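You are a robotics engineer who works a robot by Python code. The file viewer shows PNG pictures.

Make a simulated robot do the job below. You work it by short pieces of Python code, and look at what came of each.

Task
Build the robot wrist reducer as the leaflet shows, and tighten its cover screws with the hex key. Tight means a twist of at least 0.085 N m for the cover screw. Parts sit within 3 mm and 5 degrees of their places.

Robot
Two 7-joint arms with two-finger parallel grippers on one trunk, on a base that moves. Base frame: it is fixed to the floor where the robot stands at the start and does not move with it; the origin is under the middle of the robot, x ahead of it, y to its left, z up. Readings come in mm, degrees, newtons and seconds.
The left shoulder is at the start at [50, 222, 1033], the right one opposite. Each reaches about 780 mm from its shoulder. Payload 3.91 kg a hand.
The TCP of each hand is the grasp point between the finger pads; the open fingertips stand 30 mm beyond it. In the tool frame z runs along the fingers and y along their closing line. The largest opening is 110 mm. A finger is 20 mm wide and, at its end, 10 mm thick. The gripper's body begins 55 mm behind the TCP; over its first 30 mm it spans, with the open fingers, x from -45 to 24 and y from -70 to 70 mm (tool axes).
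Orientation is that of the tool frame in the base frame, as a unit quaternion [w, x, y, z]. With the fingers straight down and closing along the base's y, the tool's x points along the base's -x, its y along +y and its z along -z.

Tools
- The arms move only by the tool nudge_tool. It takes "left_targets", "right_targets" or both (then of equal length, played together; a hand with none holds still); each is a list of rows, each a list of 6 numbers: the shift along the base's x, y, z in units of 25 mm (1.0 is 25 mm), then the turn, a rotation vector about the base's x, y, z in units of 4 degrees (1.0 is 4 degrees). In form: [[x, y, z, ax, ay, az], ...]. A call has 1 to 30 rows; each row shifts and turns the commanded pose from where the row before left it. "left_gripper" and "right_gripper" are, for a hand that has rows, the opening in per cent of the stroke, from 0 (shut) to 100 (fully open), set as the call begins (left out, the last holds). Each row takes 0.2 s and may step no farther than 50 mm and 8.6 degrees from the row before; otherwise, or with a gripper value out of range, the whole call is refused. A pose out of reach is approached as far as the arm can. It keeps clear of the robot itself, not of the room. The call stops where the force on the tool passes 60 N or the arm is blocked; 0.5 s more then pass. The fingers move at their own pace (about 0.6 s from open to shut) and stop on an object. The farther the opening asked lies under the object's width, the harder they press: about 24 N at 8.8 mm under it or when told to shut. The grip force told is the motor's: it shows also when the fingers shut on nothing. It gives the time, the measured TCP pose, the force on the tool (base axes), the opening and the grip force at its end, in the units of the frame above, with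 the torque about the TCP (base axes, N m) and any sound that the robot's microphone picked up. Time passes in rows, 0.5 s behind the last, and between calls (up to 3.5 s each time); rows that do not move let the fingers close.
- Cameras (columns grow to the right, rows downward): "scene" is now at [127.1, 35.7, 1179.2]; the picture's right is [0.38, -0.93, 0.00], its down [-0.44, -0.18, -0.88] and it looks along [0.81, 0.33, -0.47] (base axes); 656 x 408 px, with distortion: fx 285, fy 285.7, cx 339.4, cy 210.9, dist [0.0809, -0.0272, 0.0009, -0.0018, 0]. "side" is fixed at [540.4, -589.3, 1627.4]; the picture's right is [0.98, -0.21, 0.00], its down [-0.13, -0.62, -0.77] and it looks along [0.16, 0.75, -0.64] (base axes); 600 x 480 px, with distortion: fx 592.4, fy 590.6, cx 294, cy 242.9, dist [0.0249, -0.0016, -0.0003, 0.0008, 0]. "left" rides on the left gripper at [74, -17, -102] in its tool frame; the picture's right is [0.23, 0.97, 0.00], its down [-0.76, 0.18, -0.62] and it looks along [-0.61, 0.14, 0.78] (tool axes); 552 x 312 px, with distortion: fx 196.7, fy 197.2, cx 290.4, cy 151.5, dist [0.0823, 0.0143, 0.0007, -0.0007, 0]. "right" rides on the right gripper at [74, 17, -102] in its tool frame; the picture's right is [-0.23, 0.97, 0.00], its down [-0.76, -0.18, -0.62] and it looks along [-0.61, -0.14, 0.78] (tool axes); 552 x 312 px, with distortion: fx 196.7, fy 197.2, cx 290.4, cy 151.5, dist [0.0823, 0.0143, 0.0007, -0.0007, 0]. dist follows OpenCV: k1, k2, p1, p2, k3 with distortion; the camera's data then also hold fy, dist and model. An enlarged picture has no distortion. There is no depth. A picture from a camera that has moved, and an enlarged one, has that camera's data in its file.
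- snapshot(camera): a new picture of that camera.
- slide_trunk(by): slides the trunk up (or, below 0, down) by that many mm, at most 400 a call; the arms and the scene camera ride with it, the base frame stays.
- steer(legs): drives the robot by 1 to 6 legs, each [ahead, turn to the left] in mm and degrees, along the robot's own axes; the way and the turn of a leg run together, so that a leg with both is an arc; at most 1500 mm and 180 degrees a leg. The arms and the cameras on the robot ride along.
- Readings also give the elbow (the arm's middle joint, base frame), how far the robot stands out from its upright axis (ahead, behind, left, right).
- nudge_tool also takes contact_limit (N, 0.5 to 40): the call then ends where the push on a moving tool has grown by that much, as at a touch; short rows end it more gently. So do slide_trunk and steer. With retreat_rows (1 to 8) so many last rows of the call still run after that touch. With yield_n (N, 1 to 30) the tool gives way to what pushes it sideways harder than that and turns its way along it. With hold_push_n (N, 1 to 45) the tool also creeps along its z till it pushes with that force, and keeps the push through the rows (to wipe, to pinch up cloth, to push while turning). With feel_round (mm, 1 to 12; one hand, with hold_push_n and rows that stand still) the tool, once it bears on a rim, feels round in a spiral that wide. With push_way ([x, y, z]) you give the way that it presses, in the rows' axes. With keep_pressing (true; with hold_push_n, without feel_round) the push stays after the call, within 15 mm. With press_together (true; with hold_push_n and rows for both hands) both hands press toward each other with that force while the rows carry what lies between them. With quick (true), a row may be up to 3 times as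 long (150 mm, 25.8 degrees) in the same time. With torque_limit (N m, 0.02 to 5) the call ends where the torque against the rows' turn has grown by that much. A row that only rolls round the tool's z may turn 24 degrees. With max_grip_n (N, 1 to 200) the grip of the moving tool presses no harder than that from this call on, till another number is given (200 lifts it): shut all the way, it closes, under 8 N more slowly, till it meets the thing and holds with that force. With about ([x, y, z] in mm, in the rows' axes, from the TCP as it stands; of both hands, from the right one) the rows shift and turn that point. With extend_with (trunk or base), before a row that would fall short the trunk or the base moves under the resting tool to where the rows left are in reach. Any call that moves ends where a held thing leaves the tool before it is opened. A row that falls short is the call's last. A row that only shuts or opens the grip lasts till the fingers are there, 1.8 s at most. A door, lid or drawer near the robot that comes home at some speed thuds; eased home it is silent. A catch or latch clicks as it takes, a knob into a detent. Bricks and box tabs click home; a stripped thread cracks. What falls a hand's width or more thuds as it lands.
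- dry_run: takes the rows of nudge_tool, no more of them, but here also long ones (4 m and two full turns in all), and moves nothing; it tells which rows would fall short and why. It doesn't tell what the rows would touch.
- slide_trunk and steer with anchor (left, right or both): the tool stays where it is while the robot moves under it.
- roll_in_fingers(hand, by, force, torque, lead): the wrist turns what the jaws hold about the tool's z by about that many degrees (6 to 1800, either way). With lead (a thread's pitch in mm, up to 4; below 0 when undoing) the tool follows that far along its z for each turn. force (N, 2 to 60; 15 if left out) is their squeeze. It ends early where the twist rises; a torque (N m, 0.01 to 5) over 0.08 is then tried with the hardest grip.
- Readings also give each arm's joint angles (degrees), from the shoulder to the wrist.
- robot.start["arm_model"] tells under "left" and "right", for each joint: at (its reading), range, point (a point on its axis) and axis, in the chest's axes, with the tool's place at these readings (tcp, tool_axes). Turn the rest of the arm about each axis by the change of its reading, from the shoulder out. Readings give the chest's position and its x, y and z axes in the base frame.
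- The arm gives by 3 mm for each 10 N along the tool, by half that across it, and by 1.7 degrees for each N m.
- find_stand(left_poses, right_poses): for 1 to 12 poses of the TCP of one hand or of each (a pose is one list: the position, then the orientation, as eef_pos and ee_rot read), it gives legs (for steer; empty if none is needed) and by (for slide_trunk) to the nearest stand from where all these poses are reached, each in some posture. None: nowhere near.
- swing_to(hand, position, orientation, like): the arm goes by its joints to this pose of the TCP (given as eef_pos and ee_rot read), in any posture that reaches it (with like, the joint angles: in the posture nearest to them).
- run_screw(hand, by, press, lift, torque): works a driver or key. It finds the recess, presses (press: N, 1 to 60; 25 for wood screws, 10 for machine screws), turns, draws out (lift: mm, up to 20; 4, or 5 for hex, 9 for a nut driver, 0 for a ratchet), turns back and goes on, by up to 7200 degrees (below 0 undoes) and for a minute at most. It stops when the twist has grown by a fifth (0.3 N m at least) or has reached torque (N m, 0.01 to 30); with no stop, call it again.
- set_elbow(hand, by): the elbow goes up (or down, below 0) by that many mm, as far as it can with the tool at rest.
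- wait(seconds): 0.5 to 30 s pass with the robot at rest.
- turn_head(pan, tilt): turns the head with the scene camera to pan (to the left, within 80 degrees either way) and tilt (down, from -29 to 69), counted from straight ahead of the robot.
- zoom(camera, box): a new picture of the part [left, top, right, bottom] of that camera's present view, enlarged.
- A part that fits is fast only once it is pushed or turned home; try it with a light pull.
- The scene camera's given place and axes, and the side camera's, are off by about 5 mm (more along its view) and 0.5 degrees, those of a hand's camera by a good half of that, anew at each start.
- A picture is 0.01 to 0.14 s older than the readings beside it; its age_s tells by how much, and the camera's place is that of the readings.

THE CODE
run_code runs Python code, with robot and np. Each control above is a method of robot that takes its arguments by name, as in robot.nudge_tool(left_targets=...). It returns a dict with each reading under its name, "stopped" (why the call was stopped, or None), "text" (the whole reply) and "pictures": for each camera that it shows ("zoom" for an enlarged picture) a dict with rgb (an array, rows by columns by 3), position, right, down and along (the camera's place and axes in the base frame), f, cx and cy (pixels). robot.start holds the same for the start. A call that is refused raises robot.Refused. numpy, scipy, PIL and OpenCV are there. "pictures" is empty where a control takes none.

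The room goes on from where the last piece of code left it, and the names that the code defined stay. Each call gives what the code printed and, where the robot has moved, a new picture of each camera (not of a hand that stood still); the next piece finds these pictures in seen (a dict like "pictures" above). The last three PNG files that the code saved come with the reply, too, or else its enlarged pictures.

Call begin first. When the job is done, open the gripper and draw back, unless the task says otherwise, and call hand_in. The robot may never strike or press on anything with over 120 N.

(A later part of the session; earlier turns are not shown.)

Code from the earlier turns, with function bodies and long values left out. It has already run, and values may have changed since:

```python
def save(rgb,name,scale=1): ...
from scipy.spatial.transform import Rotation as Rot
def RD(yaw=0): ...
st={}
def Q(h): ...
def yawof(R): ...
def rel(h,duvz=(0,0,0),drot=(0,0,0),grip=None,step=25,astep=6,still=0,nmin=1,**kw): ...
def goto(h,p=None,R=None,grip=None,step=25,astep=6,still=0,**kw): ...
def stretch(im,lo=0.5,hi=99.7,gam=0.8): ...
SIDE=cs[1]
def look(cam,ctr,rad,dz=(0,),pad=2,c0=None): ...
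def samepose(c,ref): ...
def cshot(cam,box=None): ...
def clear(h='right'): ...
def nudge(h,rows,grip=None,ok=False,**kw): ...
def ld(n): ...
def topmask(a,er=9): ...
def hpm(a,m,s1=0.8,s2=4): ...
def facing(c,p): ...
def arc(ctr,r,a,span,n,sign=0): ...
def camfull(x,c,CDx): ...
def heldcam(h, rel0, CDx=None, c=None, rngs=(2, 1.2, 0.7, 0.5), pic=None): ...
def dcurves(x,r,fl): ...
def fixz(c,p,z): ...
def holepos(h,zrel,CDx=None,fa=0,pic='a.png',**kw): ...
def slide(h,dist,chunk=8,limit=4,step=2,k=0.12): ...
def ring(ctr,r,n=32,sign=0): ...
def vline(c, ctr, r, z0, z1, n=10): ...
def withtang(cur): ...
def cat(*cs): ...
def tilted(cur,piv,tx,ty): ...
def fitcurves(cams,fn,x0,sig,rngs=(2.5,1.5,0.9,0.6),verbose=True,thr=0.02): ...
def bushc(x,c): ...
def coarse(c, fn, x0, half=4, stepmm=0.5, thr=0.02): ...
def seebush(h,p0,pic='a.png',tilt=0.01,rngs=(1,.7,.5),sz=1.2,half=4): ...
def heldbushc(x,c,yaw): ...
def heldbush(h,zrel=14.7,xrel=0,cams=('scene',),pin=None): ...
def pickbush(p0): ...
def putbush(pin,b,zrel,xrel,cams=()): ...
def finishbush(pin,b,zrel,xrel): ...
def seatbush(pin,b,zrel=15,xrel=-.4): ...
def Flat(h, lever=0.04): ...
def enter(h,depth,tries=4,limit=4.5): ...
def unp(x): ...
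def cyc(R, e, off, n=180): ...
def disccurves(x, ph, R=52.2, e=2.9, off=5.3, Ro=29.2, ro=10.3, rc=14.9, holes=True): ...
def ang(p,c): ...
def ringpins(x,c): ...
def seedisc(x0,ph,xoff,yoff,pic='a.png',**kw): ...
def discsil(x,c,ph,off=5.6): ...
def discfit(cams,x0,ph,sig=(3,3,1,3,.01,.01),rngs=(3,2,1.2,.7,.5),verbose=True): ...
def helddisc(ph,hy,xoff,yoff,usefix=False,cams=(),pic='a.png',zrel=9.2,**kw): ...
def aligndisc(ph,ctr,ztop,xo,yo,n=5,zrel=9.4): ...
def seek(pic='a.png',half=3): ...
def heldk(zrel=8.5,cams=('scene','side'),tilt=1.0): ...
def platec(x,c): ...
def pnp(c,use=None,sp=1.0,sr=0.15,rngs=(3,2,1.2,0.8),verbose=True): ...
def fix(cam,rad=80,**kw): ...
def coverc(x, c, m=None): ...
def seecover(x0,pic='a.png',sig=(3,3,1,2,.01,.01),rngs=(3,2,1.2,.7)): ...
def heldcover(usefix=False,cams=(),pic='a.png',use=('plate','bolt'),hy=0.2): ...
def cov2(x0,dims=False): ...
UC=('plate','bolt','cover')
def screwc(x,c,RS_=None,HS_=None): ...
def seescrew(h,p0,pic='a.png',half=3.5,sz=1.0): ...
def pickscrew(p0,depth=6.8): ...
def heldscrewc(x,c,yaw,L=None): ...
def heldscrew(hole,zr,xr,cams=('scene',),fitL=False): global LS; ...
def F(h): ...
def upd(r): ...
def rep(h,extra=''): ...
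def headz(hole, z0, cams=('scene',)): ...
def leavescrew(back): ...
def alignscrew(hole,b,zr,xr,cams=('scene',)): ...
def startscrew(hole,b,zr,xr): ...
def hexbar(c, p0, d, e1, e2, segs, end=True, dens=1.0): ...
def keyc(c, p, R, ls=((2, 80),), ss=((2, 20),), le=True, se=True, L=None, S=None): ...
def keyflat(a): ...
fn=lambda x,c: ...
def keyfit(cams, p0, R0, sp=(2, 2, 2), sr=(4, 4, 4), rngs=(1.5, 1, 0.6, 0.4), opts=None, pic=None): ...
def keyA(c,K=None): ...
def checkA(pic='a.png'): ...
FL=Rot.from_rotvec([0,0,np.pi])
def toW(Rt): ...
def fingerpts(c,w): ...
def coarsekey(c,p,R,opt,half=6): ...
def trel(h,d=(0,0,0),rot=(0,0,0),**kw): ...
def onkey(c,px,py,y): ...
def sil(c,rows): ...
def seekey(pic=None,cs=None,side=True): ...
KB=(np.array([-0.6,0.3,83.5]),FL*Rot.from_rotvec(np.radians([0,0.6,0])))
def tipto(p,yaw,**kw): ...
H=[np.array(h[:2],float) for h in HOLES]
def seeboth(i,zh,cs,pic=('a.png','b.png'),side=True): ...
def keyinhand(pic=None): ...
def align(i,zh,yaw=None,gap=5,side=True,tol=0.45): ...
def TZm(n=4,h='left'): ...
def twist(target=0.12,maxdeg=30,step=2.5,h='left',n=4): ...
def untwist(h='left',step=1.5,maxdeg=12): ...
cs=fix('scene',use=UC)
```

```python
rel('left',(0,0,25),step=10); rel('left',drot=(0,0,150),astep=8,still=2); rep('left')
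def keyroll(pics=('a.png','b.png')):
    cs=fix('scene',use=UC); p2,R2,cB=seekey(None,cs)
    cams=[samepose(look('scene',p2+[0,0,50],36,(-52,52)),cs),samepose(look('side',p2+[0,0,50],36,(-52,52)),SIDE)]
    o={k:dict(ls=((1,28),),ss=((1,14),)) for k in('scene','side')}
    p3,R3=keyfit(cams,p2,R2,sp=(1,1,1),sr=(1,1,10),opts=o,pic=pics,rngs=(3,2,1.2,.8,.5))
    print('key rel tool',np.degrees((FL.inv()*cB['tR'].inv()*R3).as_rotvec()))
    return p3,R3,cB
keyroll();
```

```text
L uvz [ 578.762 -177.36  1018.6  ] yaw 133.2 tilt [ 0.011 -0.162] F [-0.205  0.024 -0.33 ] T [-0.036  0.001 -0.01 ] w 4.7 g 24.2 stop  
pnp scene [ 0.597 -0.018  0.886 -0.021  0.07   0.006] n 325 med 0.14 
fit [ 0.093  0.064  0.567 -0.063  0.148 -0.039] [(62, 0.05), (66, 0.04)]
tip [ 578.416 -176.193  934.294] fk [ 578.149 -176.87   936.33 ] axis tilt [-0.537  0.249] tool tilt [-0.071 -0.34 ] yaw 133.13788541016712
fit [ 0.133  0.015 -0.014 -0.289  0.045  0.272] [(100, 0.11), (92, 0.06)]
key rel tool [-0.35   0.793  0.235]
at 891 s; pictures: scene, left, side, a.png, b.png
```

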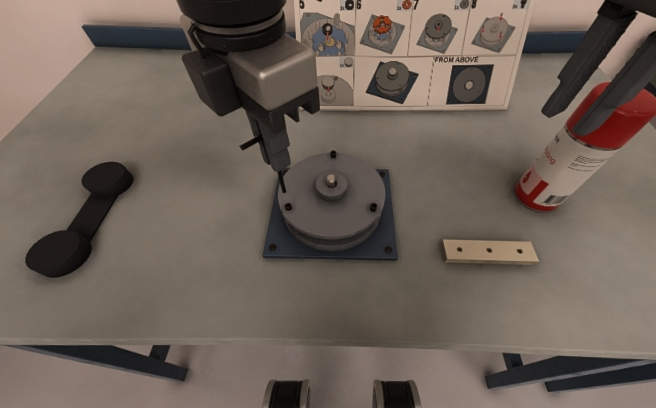

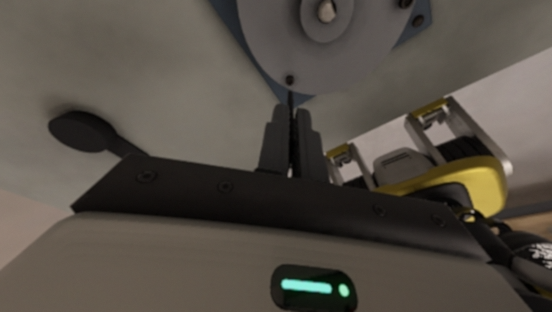

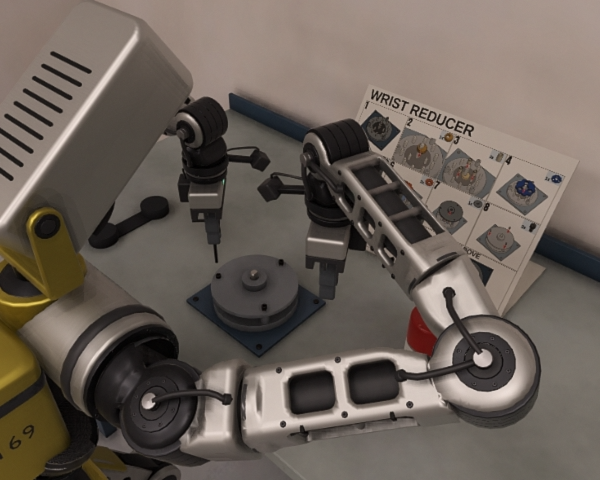

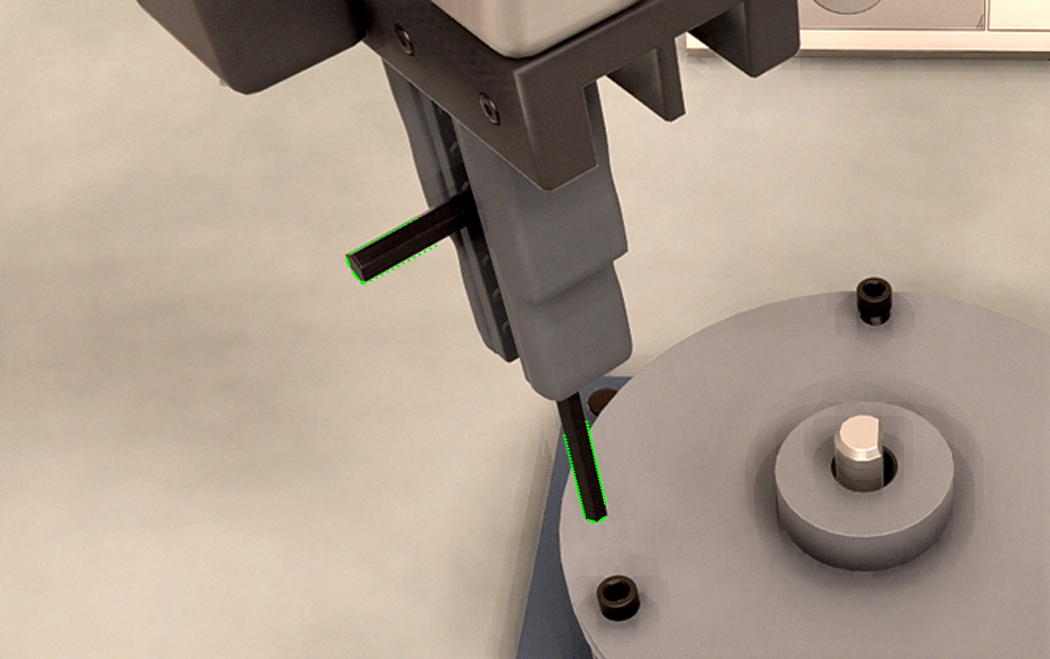

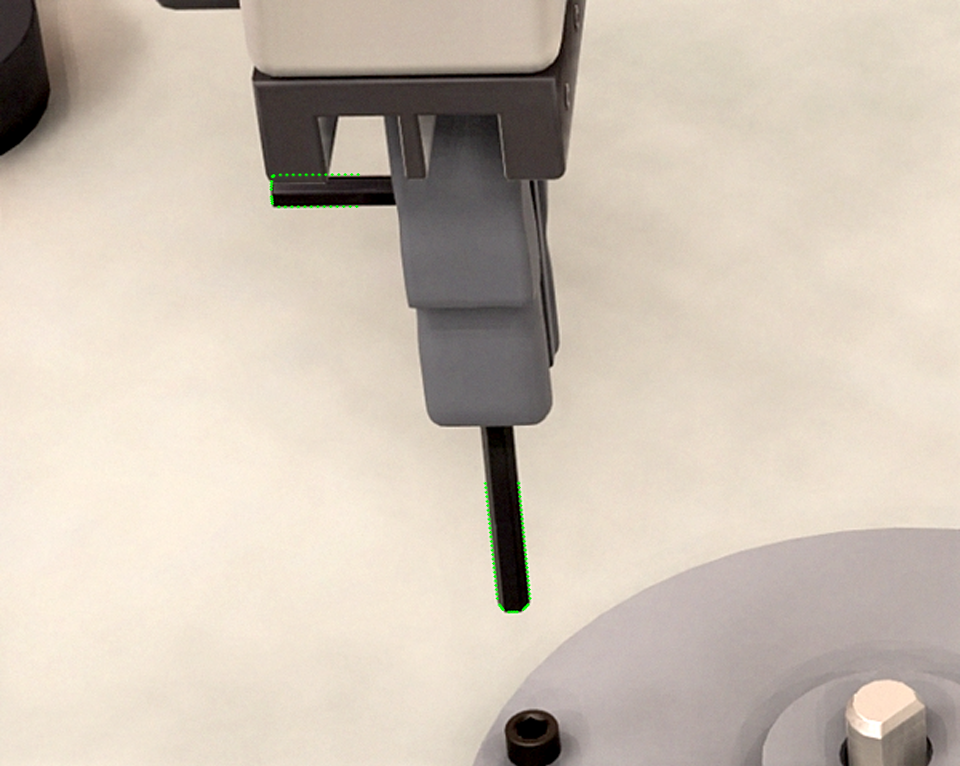

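```python
goto('right',(565,-520,1110),RD(-60),step=20,still=1); rep('right'); print(clear())
KB=(np.array([-0.6,0.6,83.8]),FL*Rot.from_rotvec(np.radians([-0.2,0.7,0])))
rel('left',(0,0,15)); tipto((H[0][0],H[0][1]-1,950),150,step=15); tipto((H[0][0],H[0][1]-1,914),150,step=5,contact_limit=4,still=2); rep('left'); print(st['left_joint angles'])
x=align(0,907)
```

```text
R uvz [ 564.056 -518.112 1110.2  ] yaw -60.2 tilt [ 0.154 -0.17 ] F [ 0.348 -0.373 -1.1  ] T [-0.02 -0.01  0.02] w 17.8 g 0.0 stop  
axis-to-can [286, 251] elbow [ 408. -732. 1189.] j [119.2, 63.5, -85.3, 115.5, -63.8, 111.3, -62.4] chest z 1113
L uvz [ 680.392 -236.598  997.4  ] yaw 149.9 tilt [0.317 0.068] F [ 0.021  0.046 -0.3  ] T [-0.036  0.001  0.01 ] w 4.7 g 24.6 stop  
[105.1, 14.8, -96.5, 85.1, -75.5, 88.7, 39.3]
fit [-0.208  0.208  0.263  0.302  0.031 -0.012] [(66, 0.06), (62, 0.02)]
tip [ 679.992 -236.963  913.269] fk [ 679.709 -237.935  915.38 ] axis tilt [-0.883  0.338] tool tilt [-0.199  0.06 ] yaw 149.87545382408356
fit [ 678.685 -236.9    907.192] [(52, 0.09), (52, 0.08)]
to go [-1.307  0.063 -1.077]
fit [-0.324  0.459 -0.187  0.211 -0.077  0.043] [(66, 0.06), (62, 0.03)]
tip [ 679.303 -237.037  911.689] fk [ 678.622 -237.64   913.661] axis tilt [-0.734  0.347] tool tilt [-0.19   0.043] yaw 149.85191303504413
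fit [ 678.695 -236.865  907.176] [(49, 0.09), (47, 0.1)]
to go [-0.608  0.172  0.487]
fit [-0.32   0.483 -0.164  0.243 -0.143  0.027] [(66, 0.06), (62, 0.02)]
tip [ 679.33  -236.944  911.681] fk [ 678.64  -237.571  913.676] axis tilt [-0.705  0.285] tool tilt [-0.201  0.043] yaw 149.86007918309082
fit [ 678.69  -236.881  907.179] [(48, 0.11), (47, 0.09)]
to go [-0.64   0.063  0.498]
at 900 s; pictures: scene, right, left, side, a.png, b.png
```

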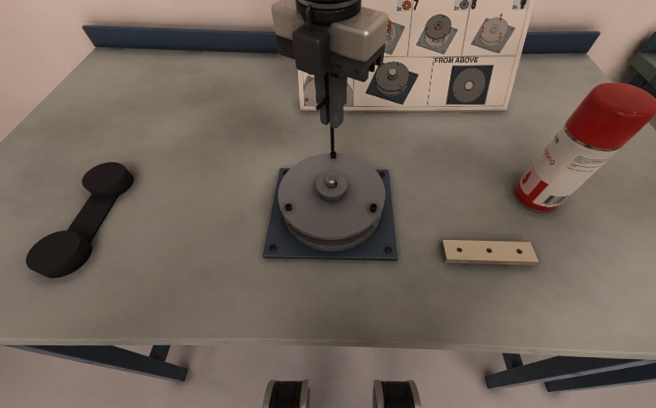

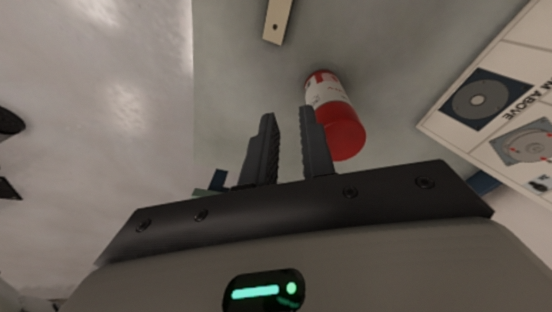

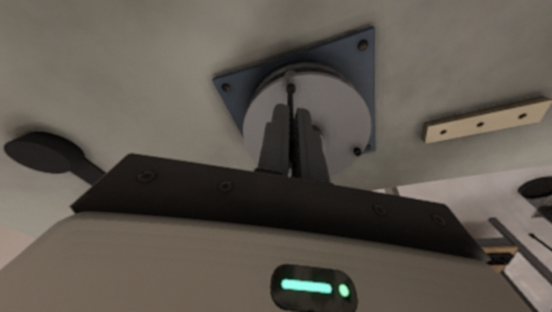

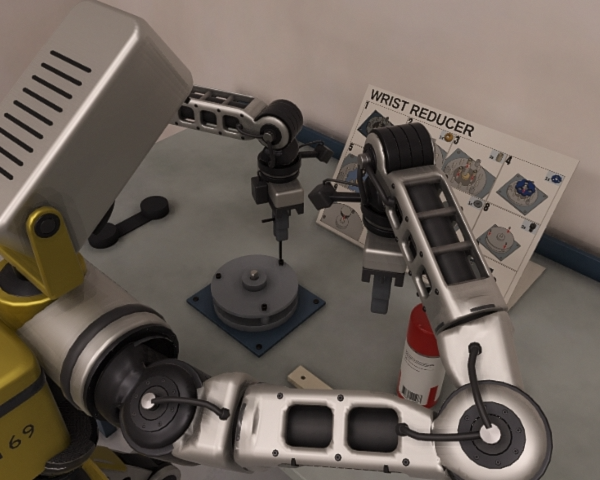

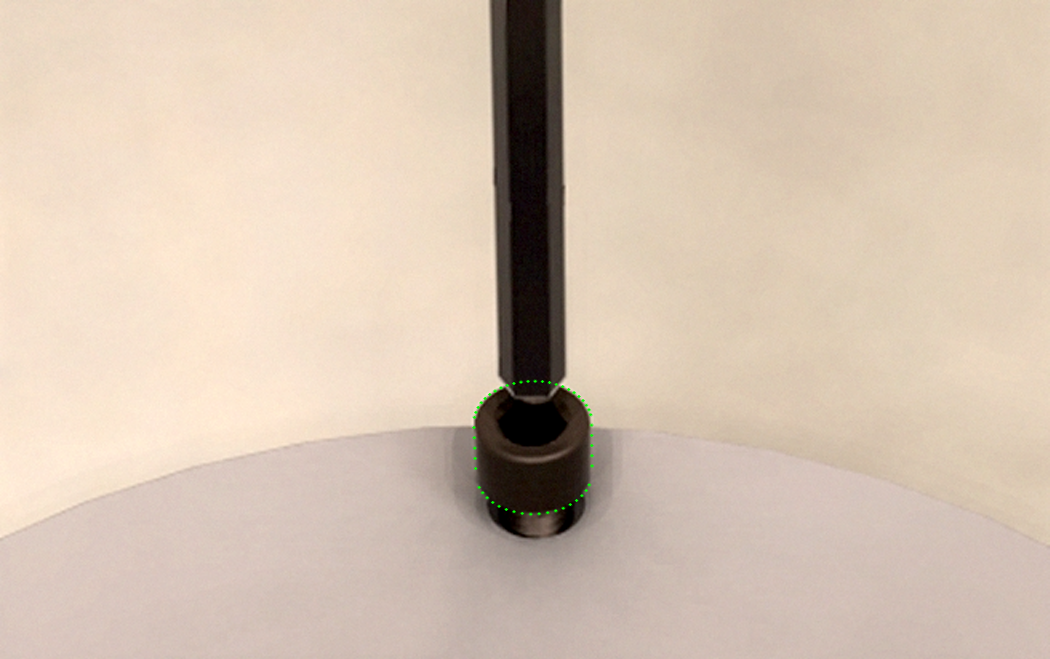

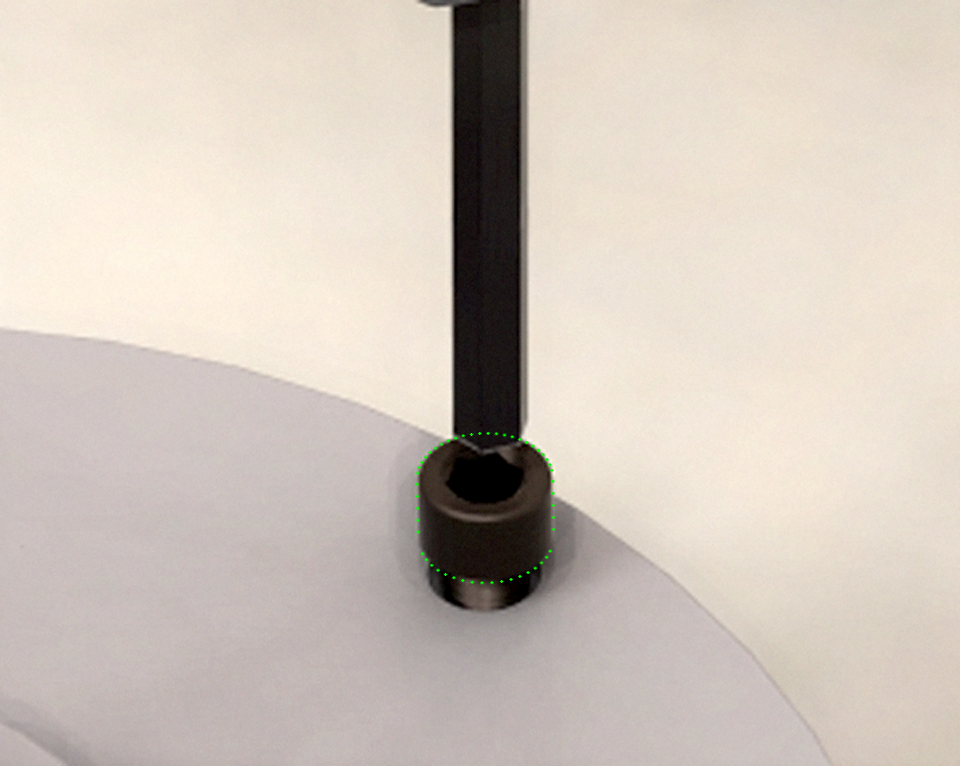

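```python
def run(i,zh,by=1440):
    r=upd(robot.run_screw(hand='left',by=by,press=10,lift=5,torque=0.13)); print(r['text'][r['text'].find('head pan'):]); rep('left')
    cs=fix('scene',use=UC); x,cams=seeboth(i,zh,cs); return r,x
r,x=run(0,905.2)
```

```text
head pan, tilt: [-0.1, 55.0]
turned: 371.0
L uvz [ 676.294 -234.761  994.3  ] yaw -24.3 tilt [-0.355  0.073] F [0.211 0.464 0.6  ] T [-0.019  0.026  0.01 ] w 4.7 g 23.9 stop  
pnp scene [ 0.875 -0.091  0.874 -0.017  0.105  0.002] n 327 med 0.14 
fit [ 678.678 -236.886  905.26 ] [(47, 0.12), (50, 0.1)]
at 959 s; pictures: scene, left, side, a.png, b.png
```

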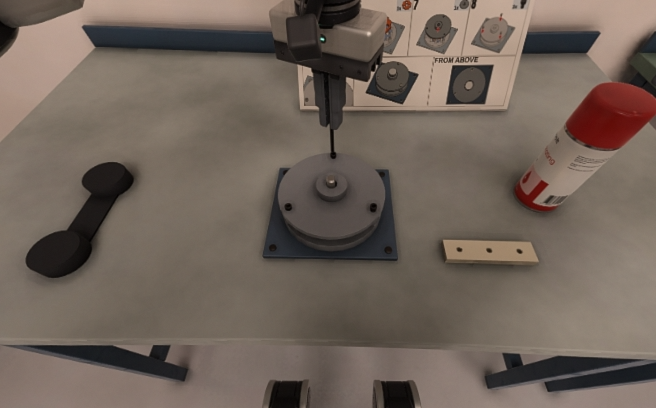

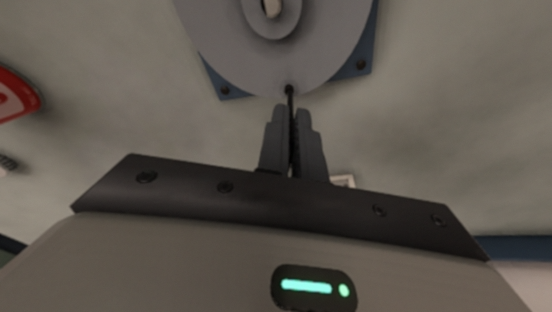

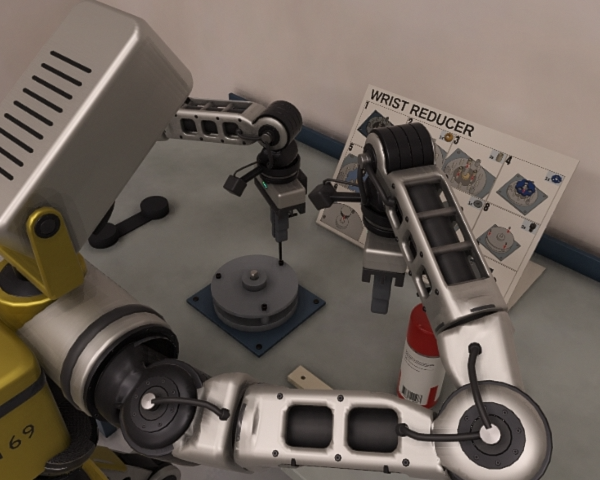

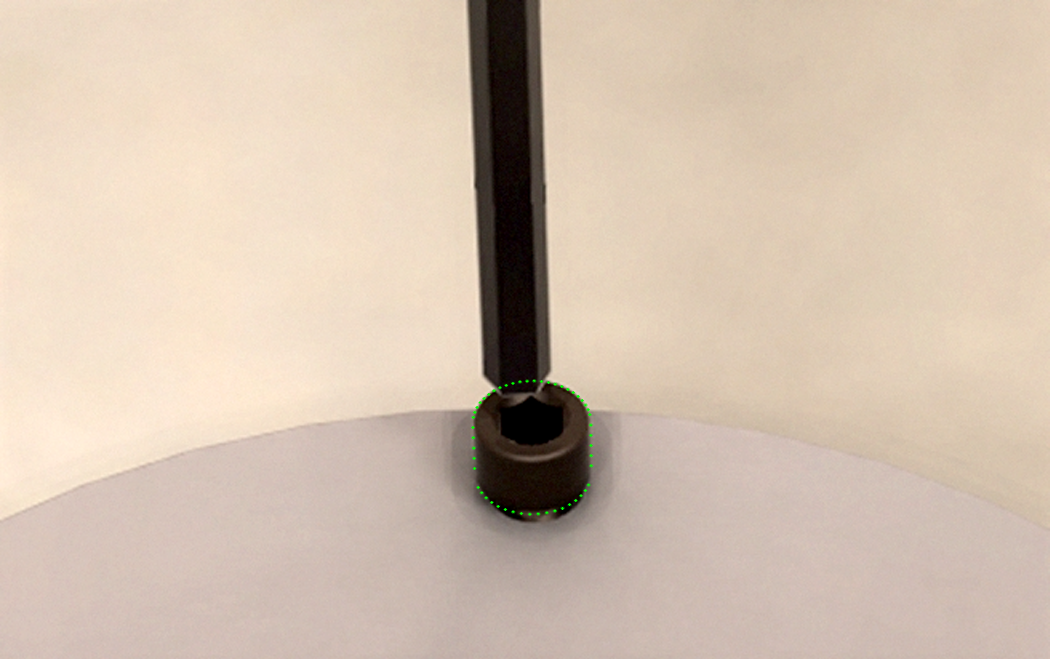

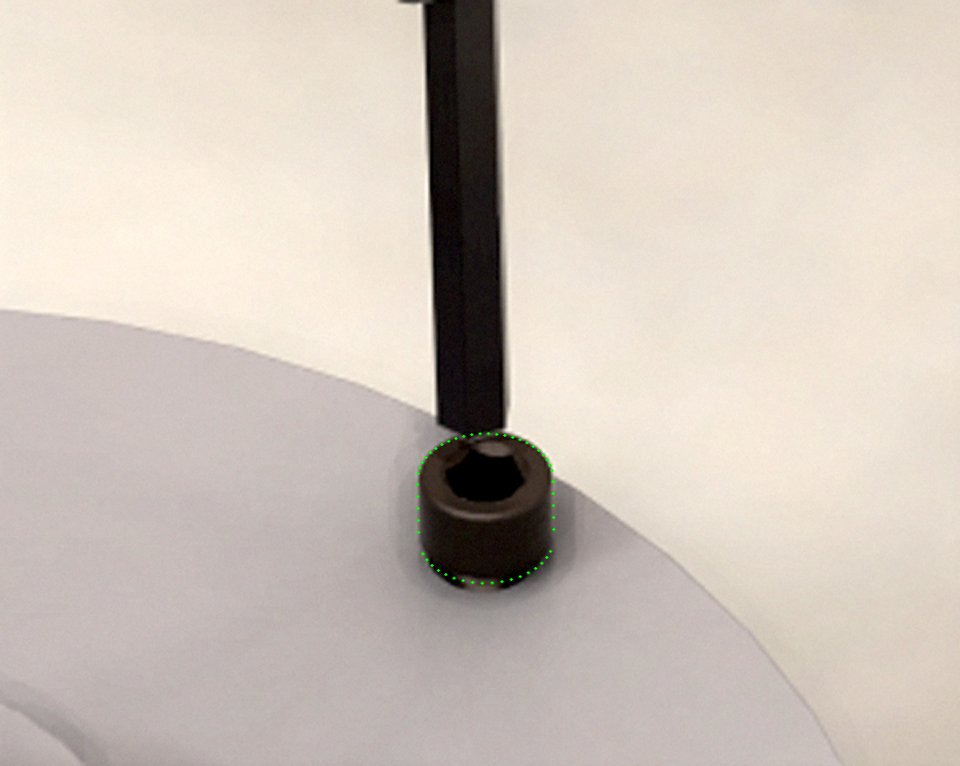

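```python
x=align(0,905.2)
r,x=run(0,904.1)
```

```text
fit [ 0.516 -0.286  0.263  0.217  0.095 -0.076] [(66, 0.06), (62, 0.05)]
tip [ 677.862 -235.938  910.728] fk [ 676.938 -235.962  912.837] axis tilt [ 0.895 -0.395] tool tilt [ 0.164 -0.081] yaw -24.459826580536802
fit [ 678.638 -236.969  905.383] [(48, 0.11), (50, 0.11)]
to go [ 0.776 -1.031 -0.344]
fit [ 0.329 -0.272  0.044  0.203  0.058 -0.073] [(66, 0.04), (62, 0.07)]
tip [ 679.03  -236.783  910.679] fk [ 678.458 -237.389  912.258] axis tilt [ 0.792 -0.403] tool tilt [ 0.102 -0.092] yaw -24.48038135978238
fit [ 678.625 -236.954  905.36 ] [(48, 0.09), (51, 0.1)]
to go [-0.405 -0.171 -0.319]
head pan, tilt: [-0.1, 55.0]
turned: 687.0
stopped: the twist has grown
L uvz [ 677.454 -235.717  984.8  ] yaw 14.2 tilt [-0.6   -0.702] F [-0.081  0.058  0.9  ] T [0.034 0.013 0.   ] w 4.7 g 23.9 stop the twist has grown 
pnp scene [ 0.796 -0.295  0.699  0.017  0.076  0.012] n 328 med 0.16 
fit [ 678.596 -236.921  904.122] [(47, 0.1), (49, 0.11)]
at 996 s; pictures: scene, left, side, a.png, b.png
```

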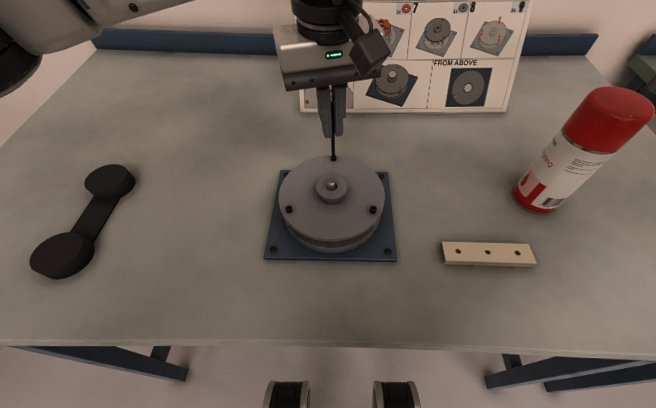

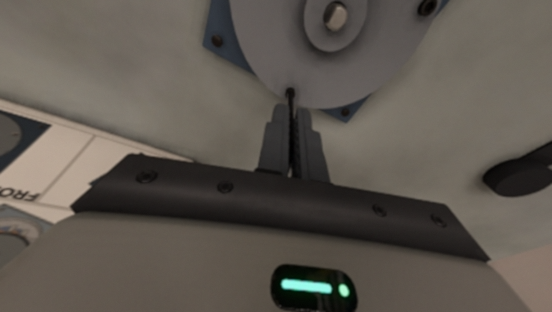

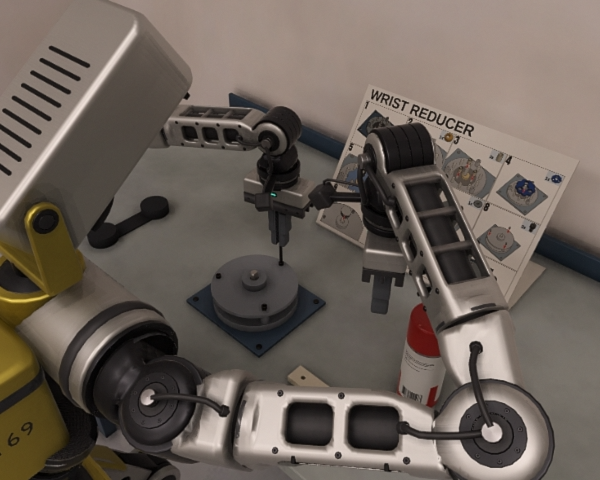

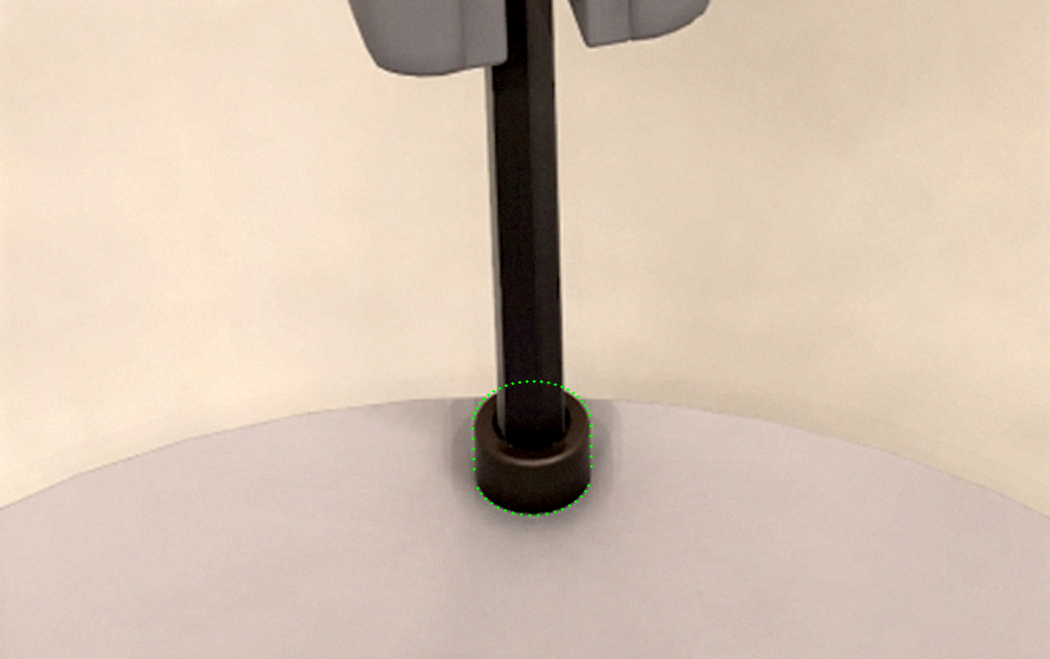

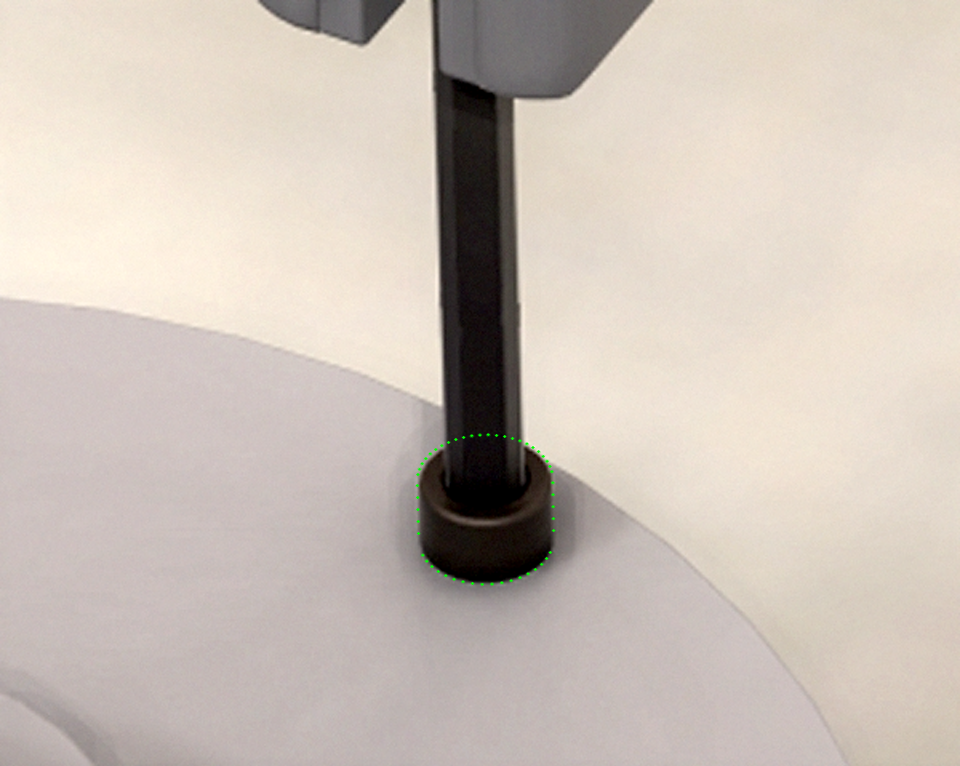

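```python
print(TZm(6))
print(twist(maxdeg=42))
```

```text
(array([ 0.007,  0.007, -0.007]), array([-0.305, -0.179, -0.038]))
deg 2.5 yaw 11.8 T [0.012 0.081 0.   ] F [-1.  -0.1 -0.4] w 4.7
deg 5.0 yaw 9.2 T [ 0.153 -0.005  0.02 ] F [ 0.1  2.1 -0. ] w 4.7
deg 7.5 yaw 6.8 T [0.03  0.003 0.073] F [-0.2  0.2 -0. ] w 4.7
deg 10.0 yaw 4.2 T [0.019 0.116 0.07 ] F [-2.1 -0.   2.6] w 4.7
deg 12.5 yaw 1.7 T [0.011 0.127 0.092] F [-2.6 -0.   2.4] w 4.7
deg 15.0 yaw -0.8 T [ 0.016 -0.008  0.062] F [-0.1  0.  -0. ] w 4.7
deg 17.5 yaw -3.4 T [-0.006 -0.005  0.102] F [-0.1 -0.1 -0. ] w 4.7
deg 20.0 yaw -5.9 T [-0.015  0.001  0.11 ] F [ 0.1  0.1 -0.1] w 4.7
deg 22.5 yaw -8.4 T [ 0.005 -0.01   0.098] F [-0.1  0.2  0.1] w 4.7
deg 25.0 yaw -10.7 T [-0.021 -0.003  0.12 ] F [-0.1  0.  -0. ] w 4.7
  held [ 0.019 -0.004  0.069]
twist fell
False
at 1031 s; pictures: scene, left, side
```

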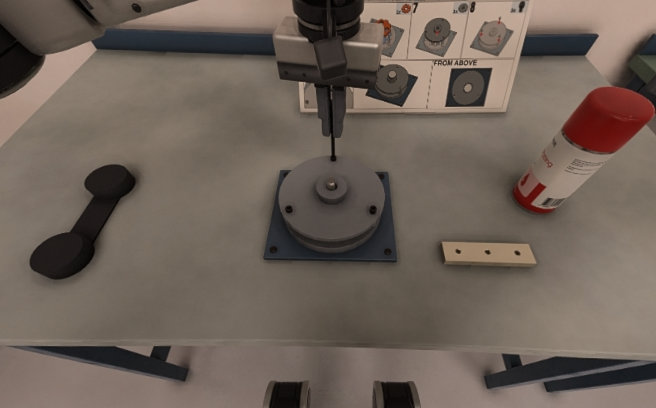

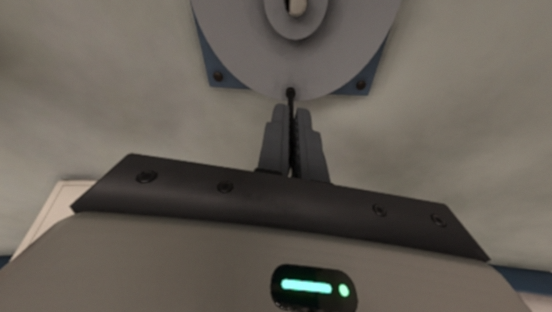

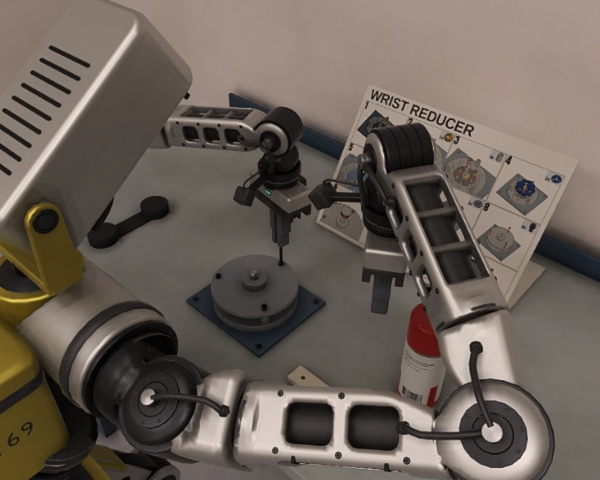

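```python
def TZs(n,h='left'):
    t=[]
    for k in range(n):
        r=upd(robot.wait(seconds=0.5)); t.append(st[h+'_ft_torque'][2])
        snd=[l for l in r['text'].split('\n') if 'sound' in l.lower() or 'heard' in l.lower()]
        if snd: print(snd)
    return np.array(t)
print('now',TZs(8))
for k in range(4):
    nudge('left',[[0,0,0,0,0,-2.5/8]]*2+[[0.]*6],about=[float(a) for a in Q('left').apply(KB[0])]); t0=st['left_ft_torque'][2]
    t=TZs(12); print('yaw %.1f'%yawof(Q('left')),t0,t,'mean first/last',t[:4].mean().round(3),t[4:].mean().round(3),'w',st['left_grip_width'],F('left').round(1))
    if t[4:].mean()>=0.112: break
```

```text
now [0.04 0.04 0.11 0.04 0.04 0.07 0.07 0.05]
yaw -13.2 0.21 [0.16 0.11 0.08 0.11 0.07 0.08 0.08 0.09 0.07 0.06 0.09 0.1 ] mean first/last 0.115 0.08 w 4.4 [-0.2  0.3  2.5]
yaw -16.0 0.2 [0.19 0.11 0.09 0.11 0.08 0.09 0.1  0.1  0.12 0.12 0.13 0.06] mean first/last 0.125 0.1 w 4.7 [-0.7 -0.  -0.1]
yaw -18.3 0.23 [0.16 0.12 0.11 0.11 0.13 0.19 0.11 0.08 0.15 0.12 0.1  0.08] mean first/last 0.125 0.12 w 4.7 [ 0.3  0.  -0.2]
at 1056 s; pictures: scene, left, side
```

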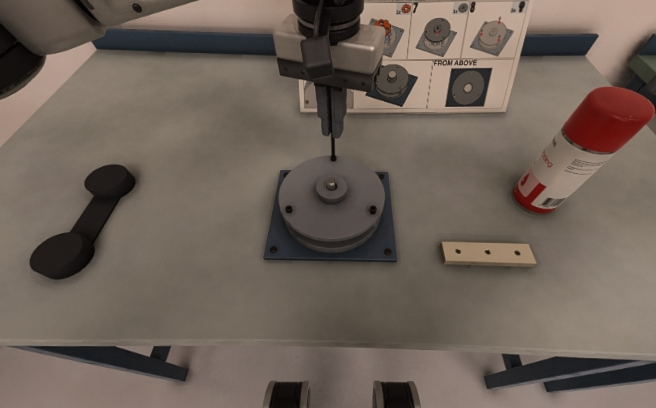

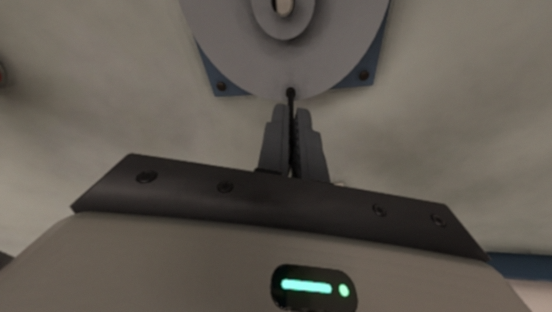

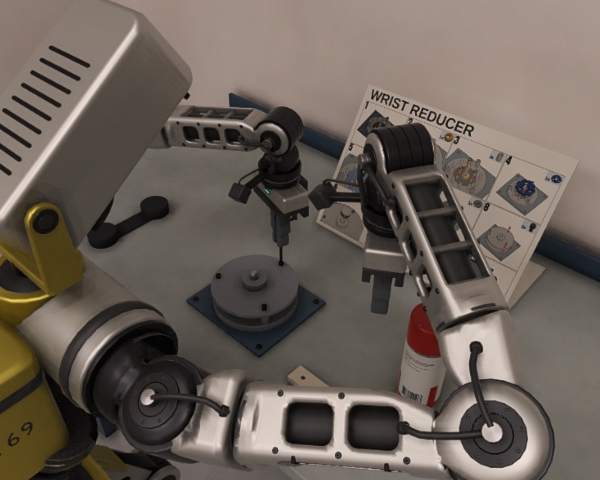

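```python
upd(robot.wait(seconds=6)); t=TZs(14); print(t,t.mean())
if t.mean()>0.1:
    untwist(); rel('left',(0,0,9),step=1.5,contact_limit=8,still=2); rep('left')
    cs=fix('scene',use=UC); x,cams=seeboth(0,903.8,cs)
```

```text
[0.04 0.1  0.07 0.06 0.09 0.06 0.06 0.07 0.07 0.05 0.08 0.09 0.04 0.07] 0.06785714285714287
at 1069 s; pictures: scene, side
```

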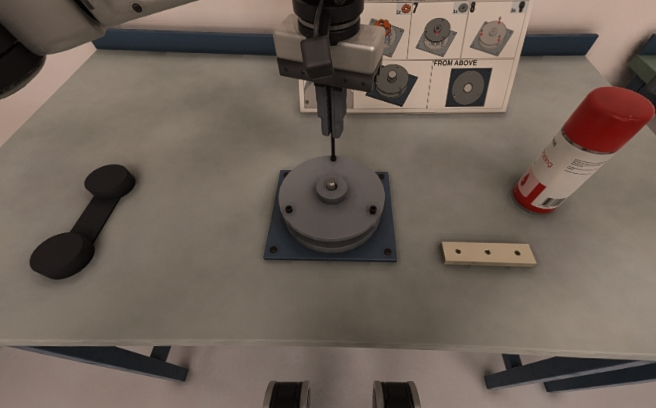

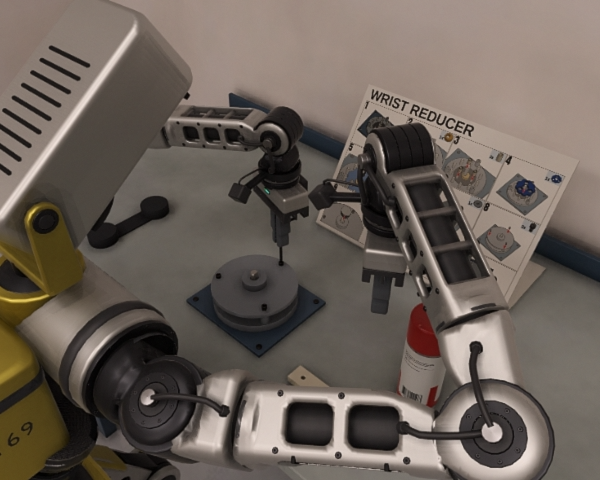

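```python
for k in range(2):
    upd(robot.wait(seconds=20)); t=TZs(16); print(st['clock'],t.mean().round(3),t.std().round(3),'w',st['left_grip_width'],'yaw %.2f'%yawof(Q('left')))
c=cshot('left',[270,75,312,110]); save(stretch(c['rgb']),'a.png',1.6)
cs=fix('scene',use=UC); c=samepose(look('scene',np.r_[H[0],903],8,(-6,10)),cs); save(stretch(c['rgb'],gam=0.5),'b.png',1.6)
```

```text
1096.9 0.054 0.028 w 4.7 yaw -18.57
1125.0 0.051 0.02 w 4.7 yaw -18.57
pnp scene [ 0.838 -0.129  1.12  -0.002  0.11  -0.017] n 320 med 0.15
at 1125 s; pictures: scene, side, a.png, b.png
```

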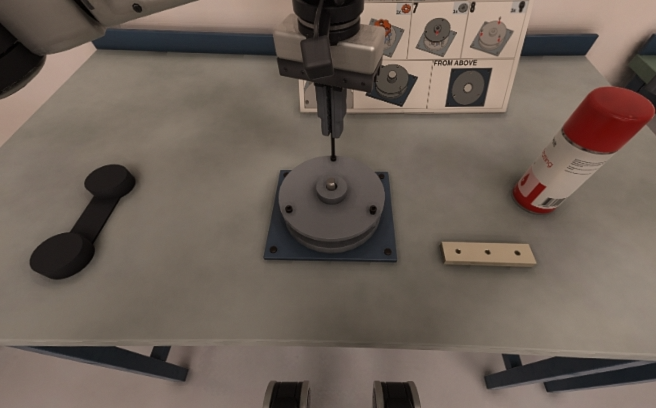

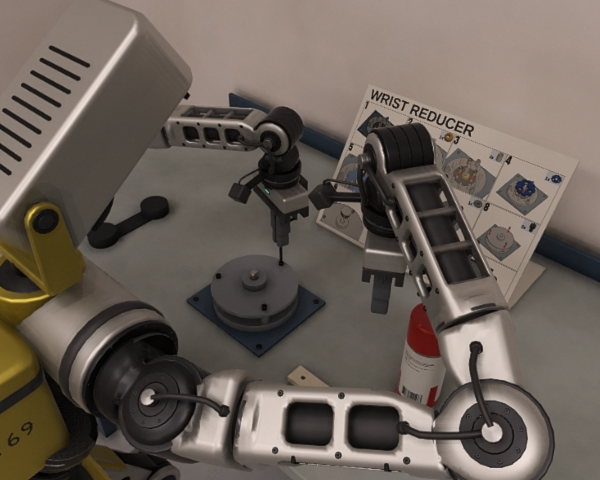

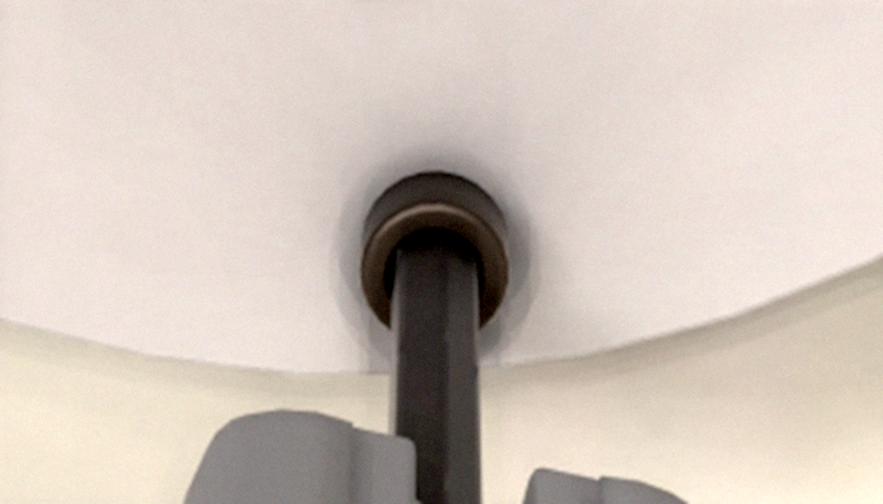

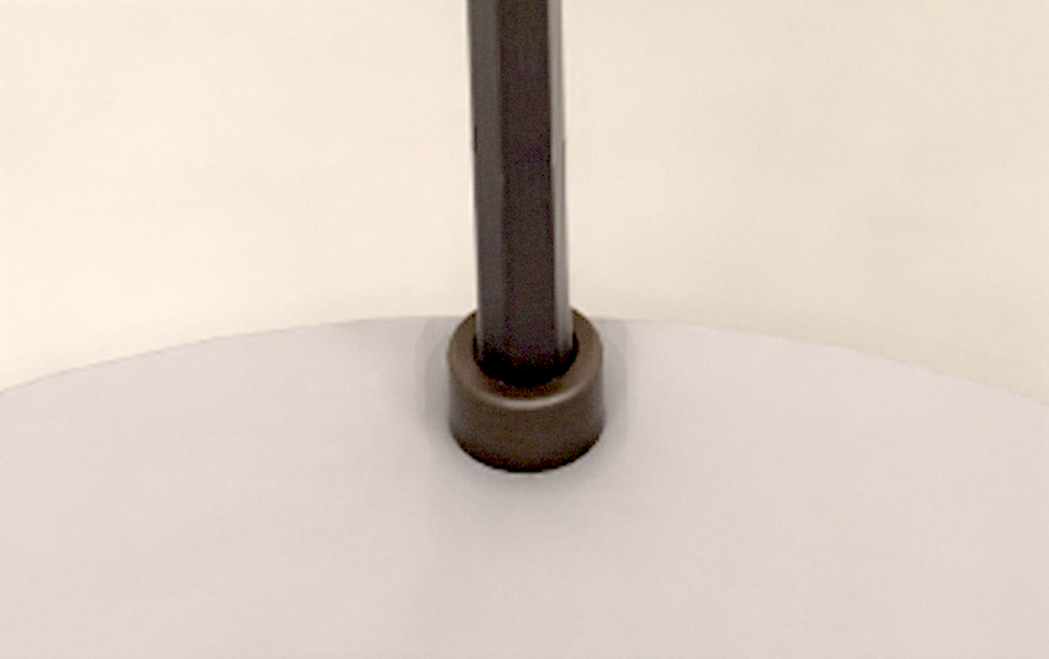

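```python
def slow(deg=1.5,n=30,h='left'):
    r=nudge(h,[[0,0,0,0,0,-deg/n/4]]*n,ok=True); t0=st[h+'_ft_torque'][2]; t=TZs(6)
    print('yaw %.2f'%yawof(Q(h)),'end',t0,t,'mean',t.mean().round(3),'w',st[h+'_grip_width'],F(h).round(1)); return t0,t
for k in range(4):
    t0,t=slow()
    if t.mean()>0.14: break
```

```text
yaw -19.83 end 0.15 [0.12 0.19 0.11 0.06 0.09 0.08] mean 0.108 w 4.7 [-0.3 -0.  -0.1]
yaw -21.34 end 0.15 [0.16 0.11 0.13 0.04 0.08 0.09] mean 0.102 w 4.7 [0.2 0.1 0.2]
yaw -22.84 end 0.07 [0.09 0.09 0.1  0.1  0.06 0.06] mean 0.083 w 4.7 [ 0.5 -2.   2.6]
yaw -24.11 end 0.12 [0.13 0.1  0.05 0.11 0.11 0.1 ] mean 0.1 w 4.7 [ 0.1 -0.1 -0.5]
at 1162 s; pictures: scene, left, side
```

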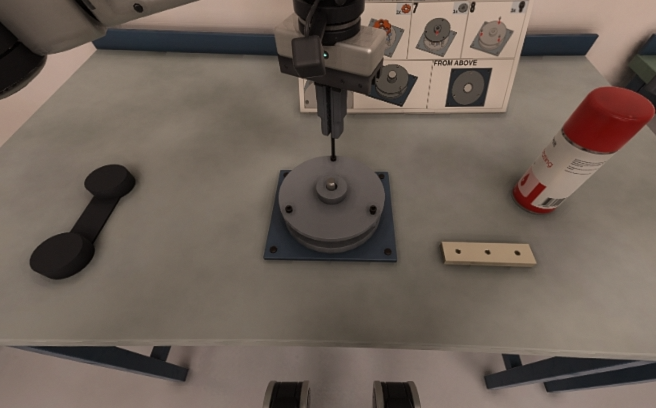

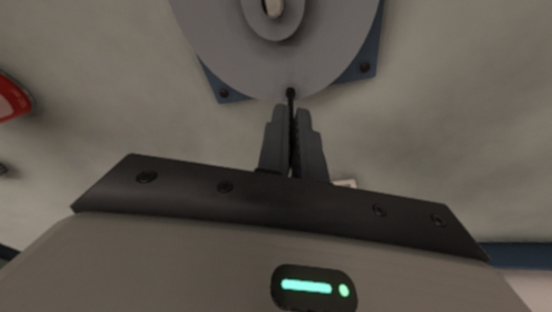

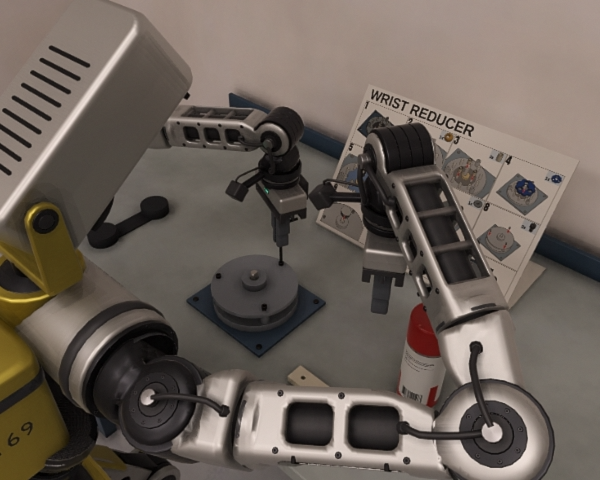

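```python
untwist(); rel('left',(0,0,9),step=1.5,contact_limit=8,still=2); rep('left')
cs=fix('scene',use=UC); x,cams=seeboth(0,903.8,cs,pic=('c.png',))
rel('left',(0,0,42),step=12); rel('left',drot=(0,0,150),astep=8)
tipto((H[2][0]+8,H[2][1]-1,950),130,step=15); tipto((H[2][0],H[2][1]-1,914),130,step=5,contact_limit=4,still=2); rep('left'); print(st['left_joint angles'])
x=align(2,907)
```

```text
back 1.5 yaw -23.1 T [-0.004 -0.01   0.012] F [ 0.2  0.1 -0. ] w 4.7
STOPPED stopped in row 4 (left hand): the force on the tool changed by as much as was asked; the commanded pose now lies on the row's line, as far along as the tool got
L uvz [ 679.418 -235.897  985.1  ] yaw -23.1 tilt [-0.568 -0.075] F [ 1.756  0.216 -2.3  ] T [ 0.01 -0.02  0.03] w 4.7 g 24.1 stop stopped in row 4 (left hand): the force  
Traceback (most recent call last):
  File "code152", line 1, in <module>
    untwist(); rel('left',(0,0,9),step=1.5,contact_limit=8,still=2); rep('left')
               ~~~^^^^^^^^^^^^^^^^^^^^^^^^^^^^^^^^^^^^^^^^^^^^^^^^^
  File "code13", line 32, in rel
    return nudge(h,rows_for(W(*duvz),W(*drot),step,astep,nmin)+[[0.]*6]*still,grip,**kw)
  File "code37", line 13, in nudge
    if not ok or 'left the tool' in r['stopped']: rep(h); raise Halt(r['stopped'])
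                                                          ^^^^^^^^^^^^^^^^^^^^^^^^
Halt: stopped in row 4 (left hand): the force on the tool changed by as much as was asked; the commanded pose now lies on the row's line, as far along as the tool got
at 1166 s; pictures: scene, side
```

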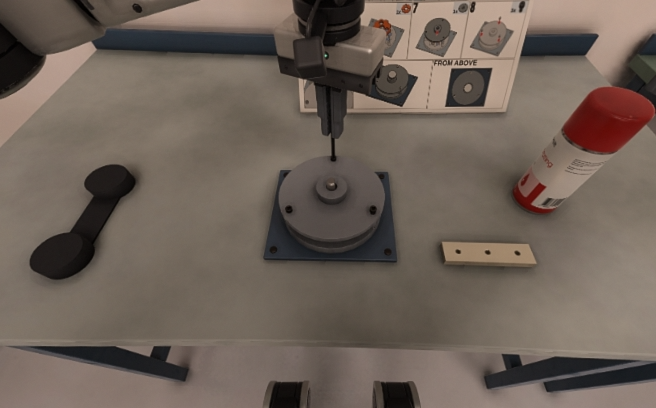

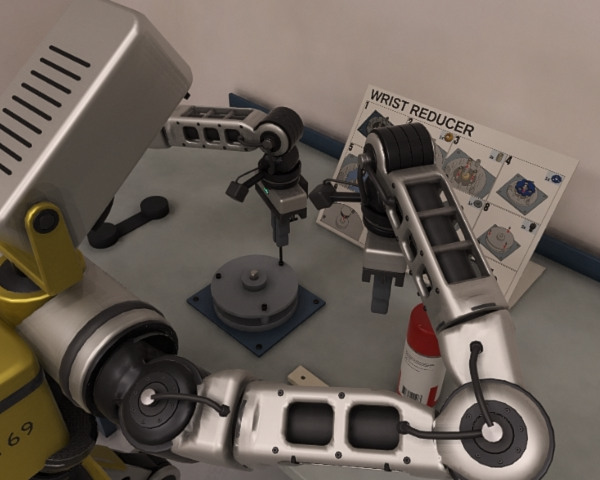

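```python
print(TZm(4))
for k in range(2):
    nudge('left',[[0,0,0,0,0,1.2/4]]+[[0.]*6]); t0=st['left_ft_torque'][2]; t,f=TZm(4); print('yaw %.1f'%yawof(Q('left')),t0,t,f,st['left_grip_width'])
    if t[2]<-0.03: break
cs=fix('scene',use=UC); x,cams=seeboth(0,903.8,cs)
```

```text
(array([-0.004, -0.049,  0.057]), array([ 0.377, -0.015,  0.105]))
yaw -21.9 0.02 [0.007 0.023 0.025] [-0.113 -0.051 -0.21 ] 4.7
yaw -20.5 -0.01 [ 0.001 -0.019  0.   ] [-0.021  0.009  0.015] 4.7
pnp scene [ 0.892 -0.062  1.139 -0.004  0.116 -0.018] n 324 med 0.15 
fit [ 678.619 -236.942  904.144] [(48, 0.13), (47, 0.08)]
at 1173 s; pictures: scene, side, a.png, b.png
```

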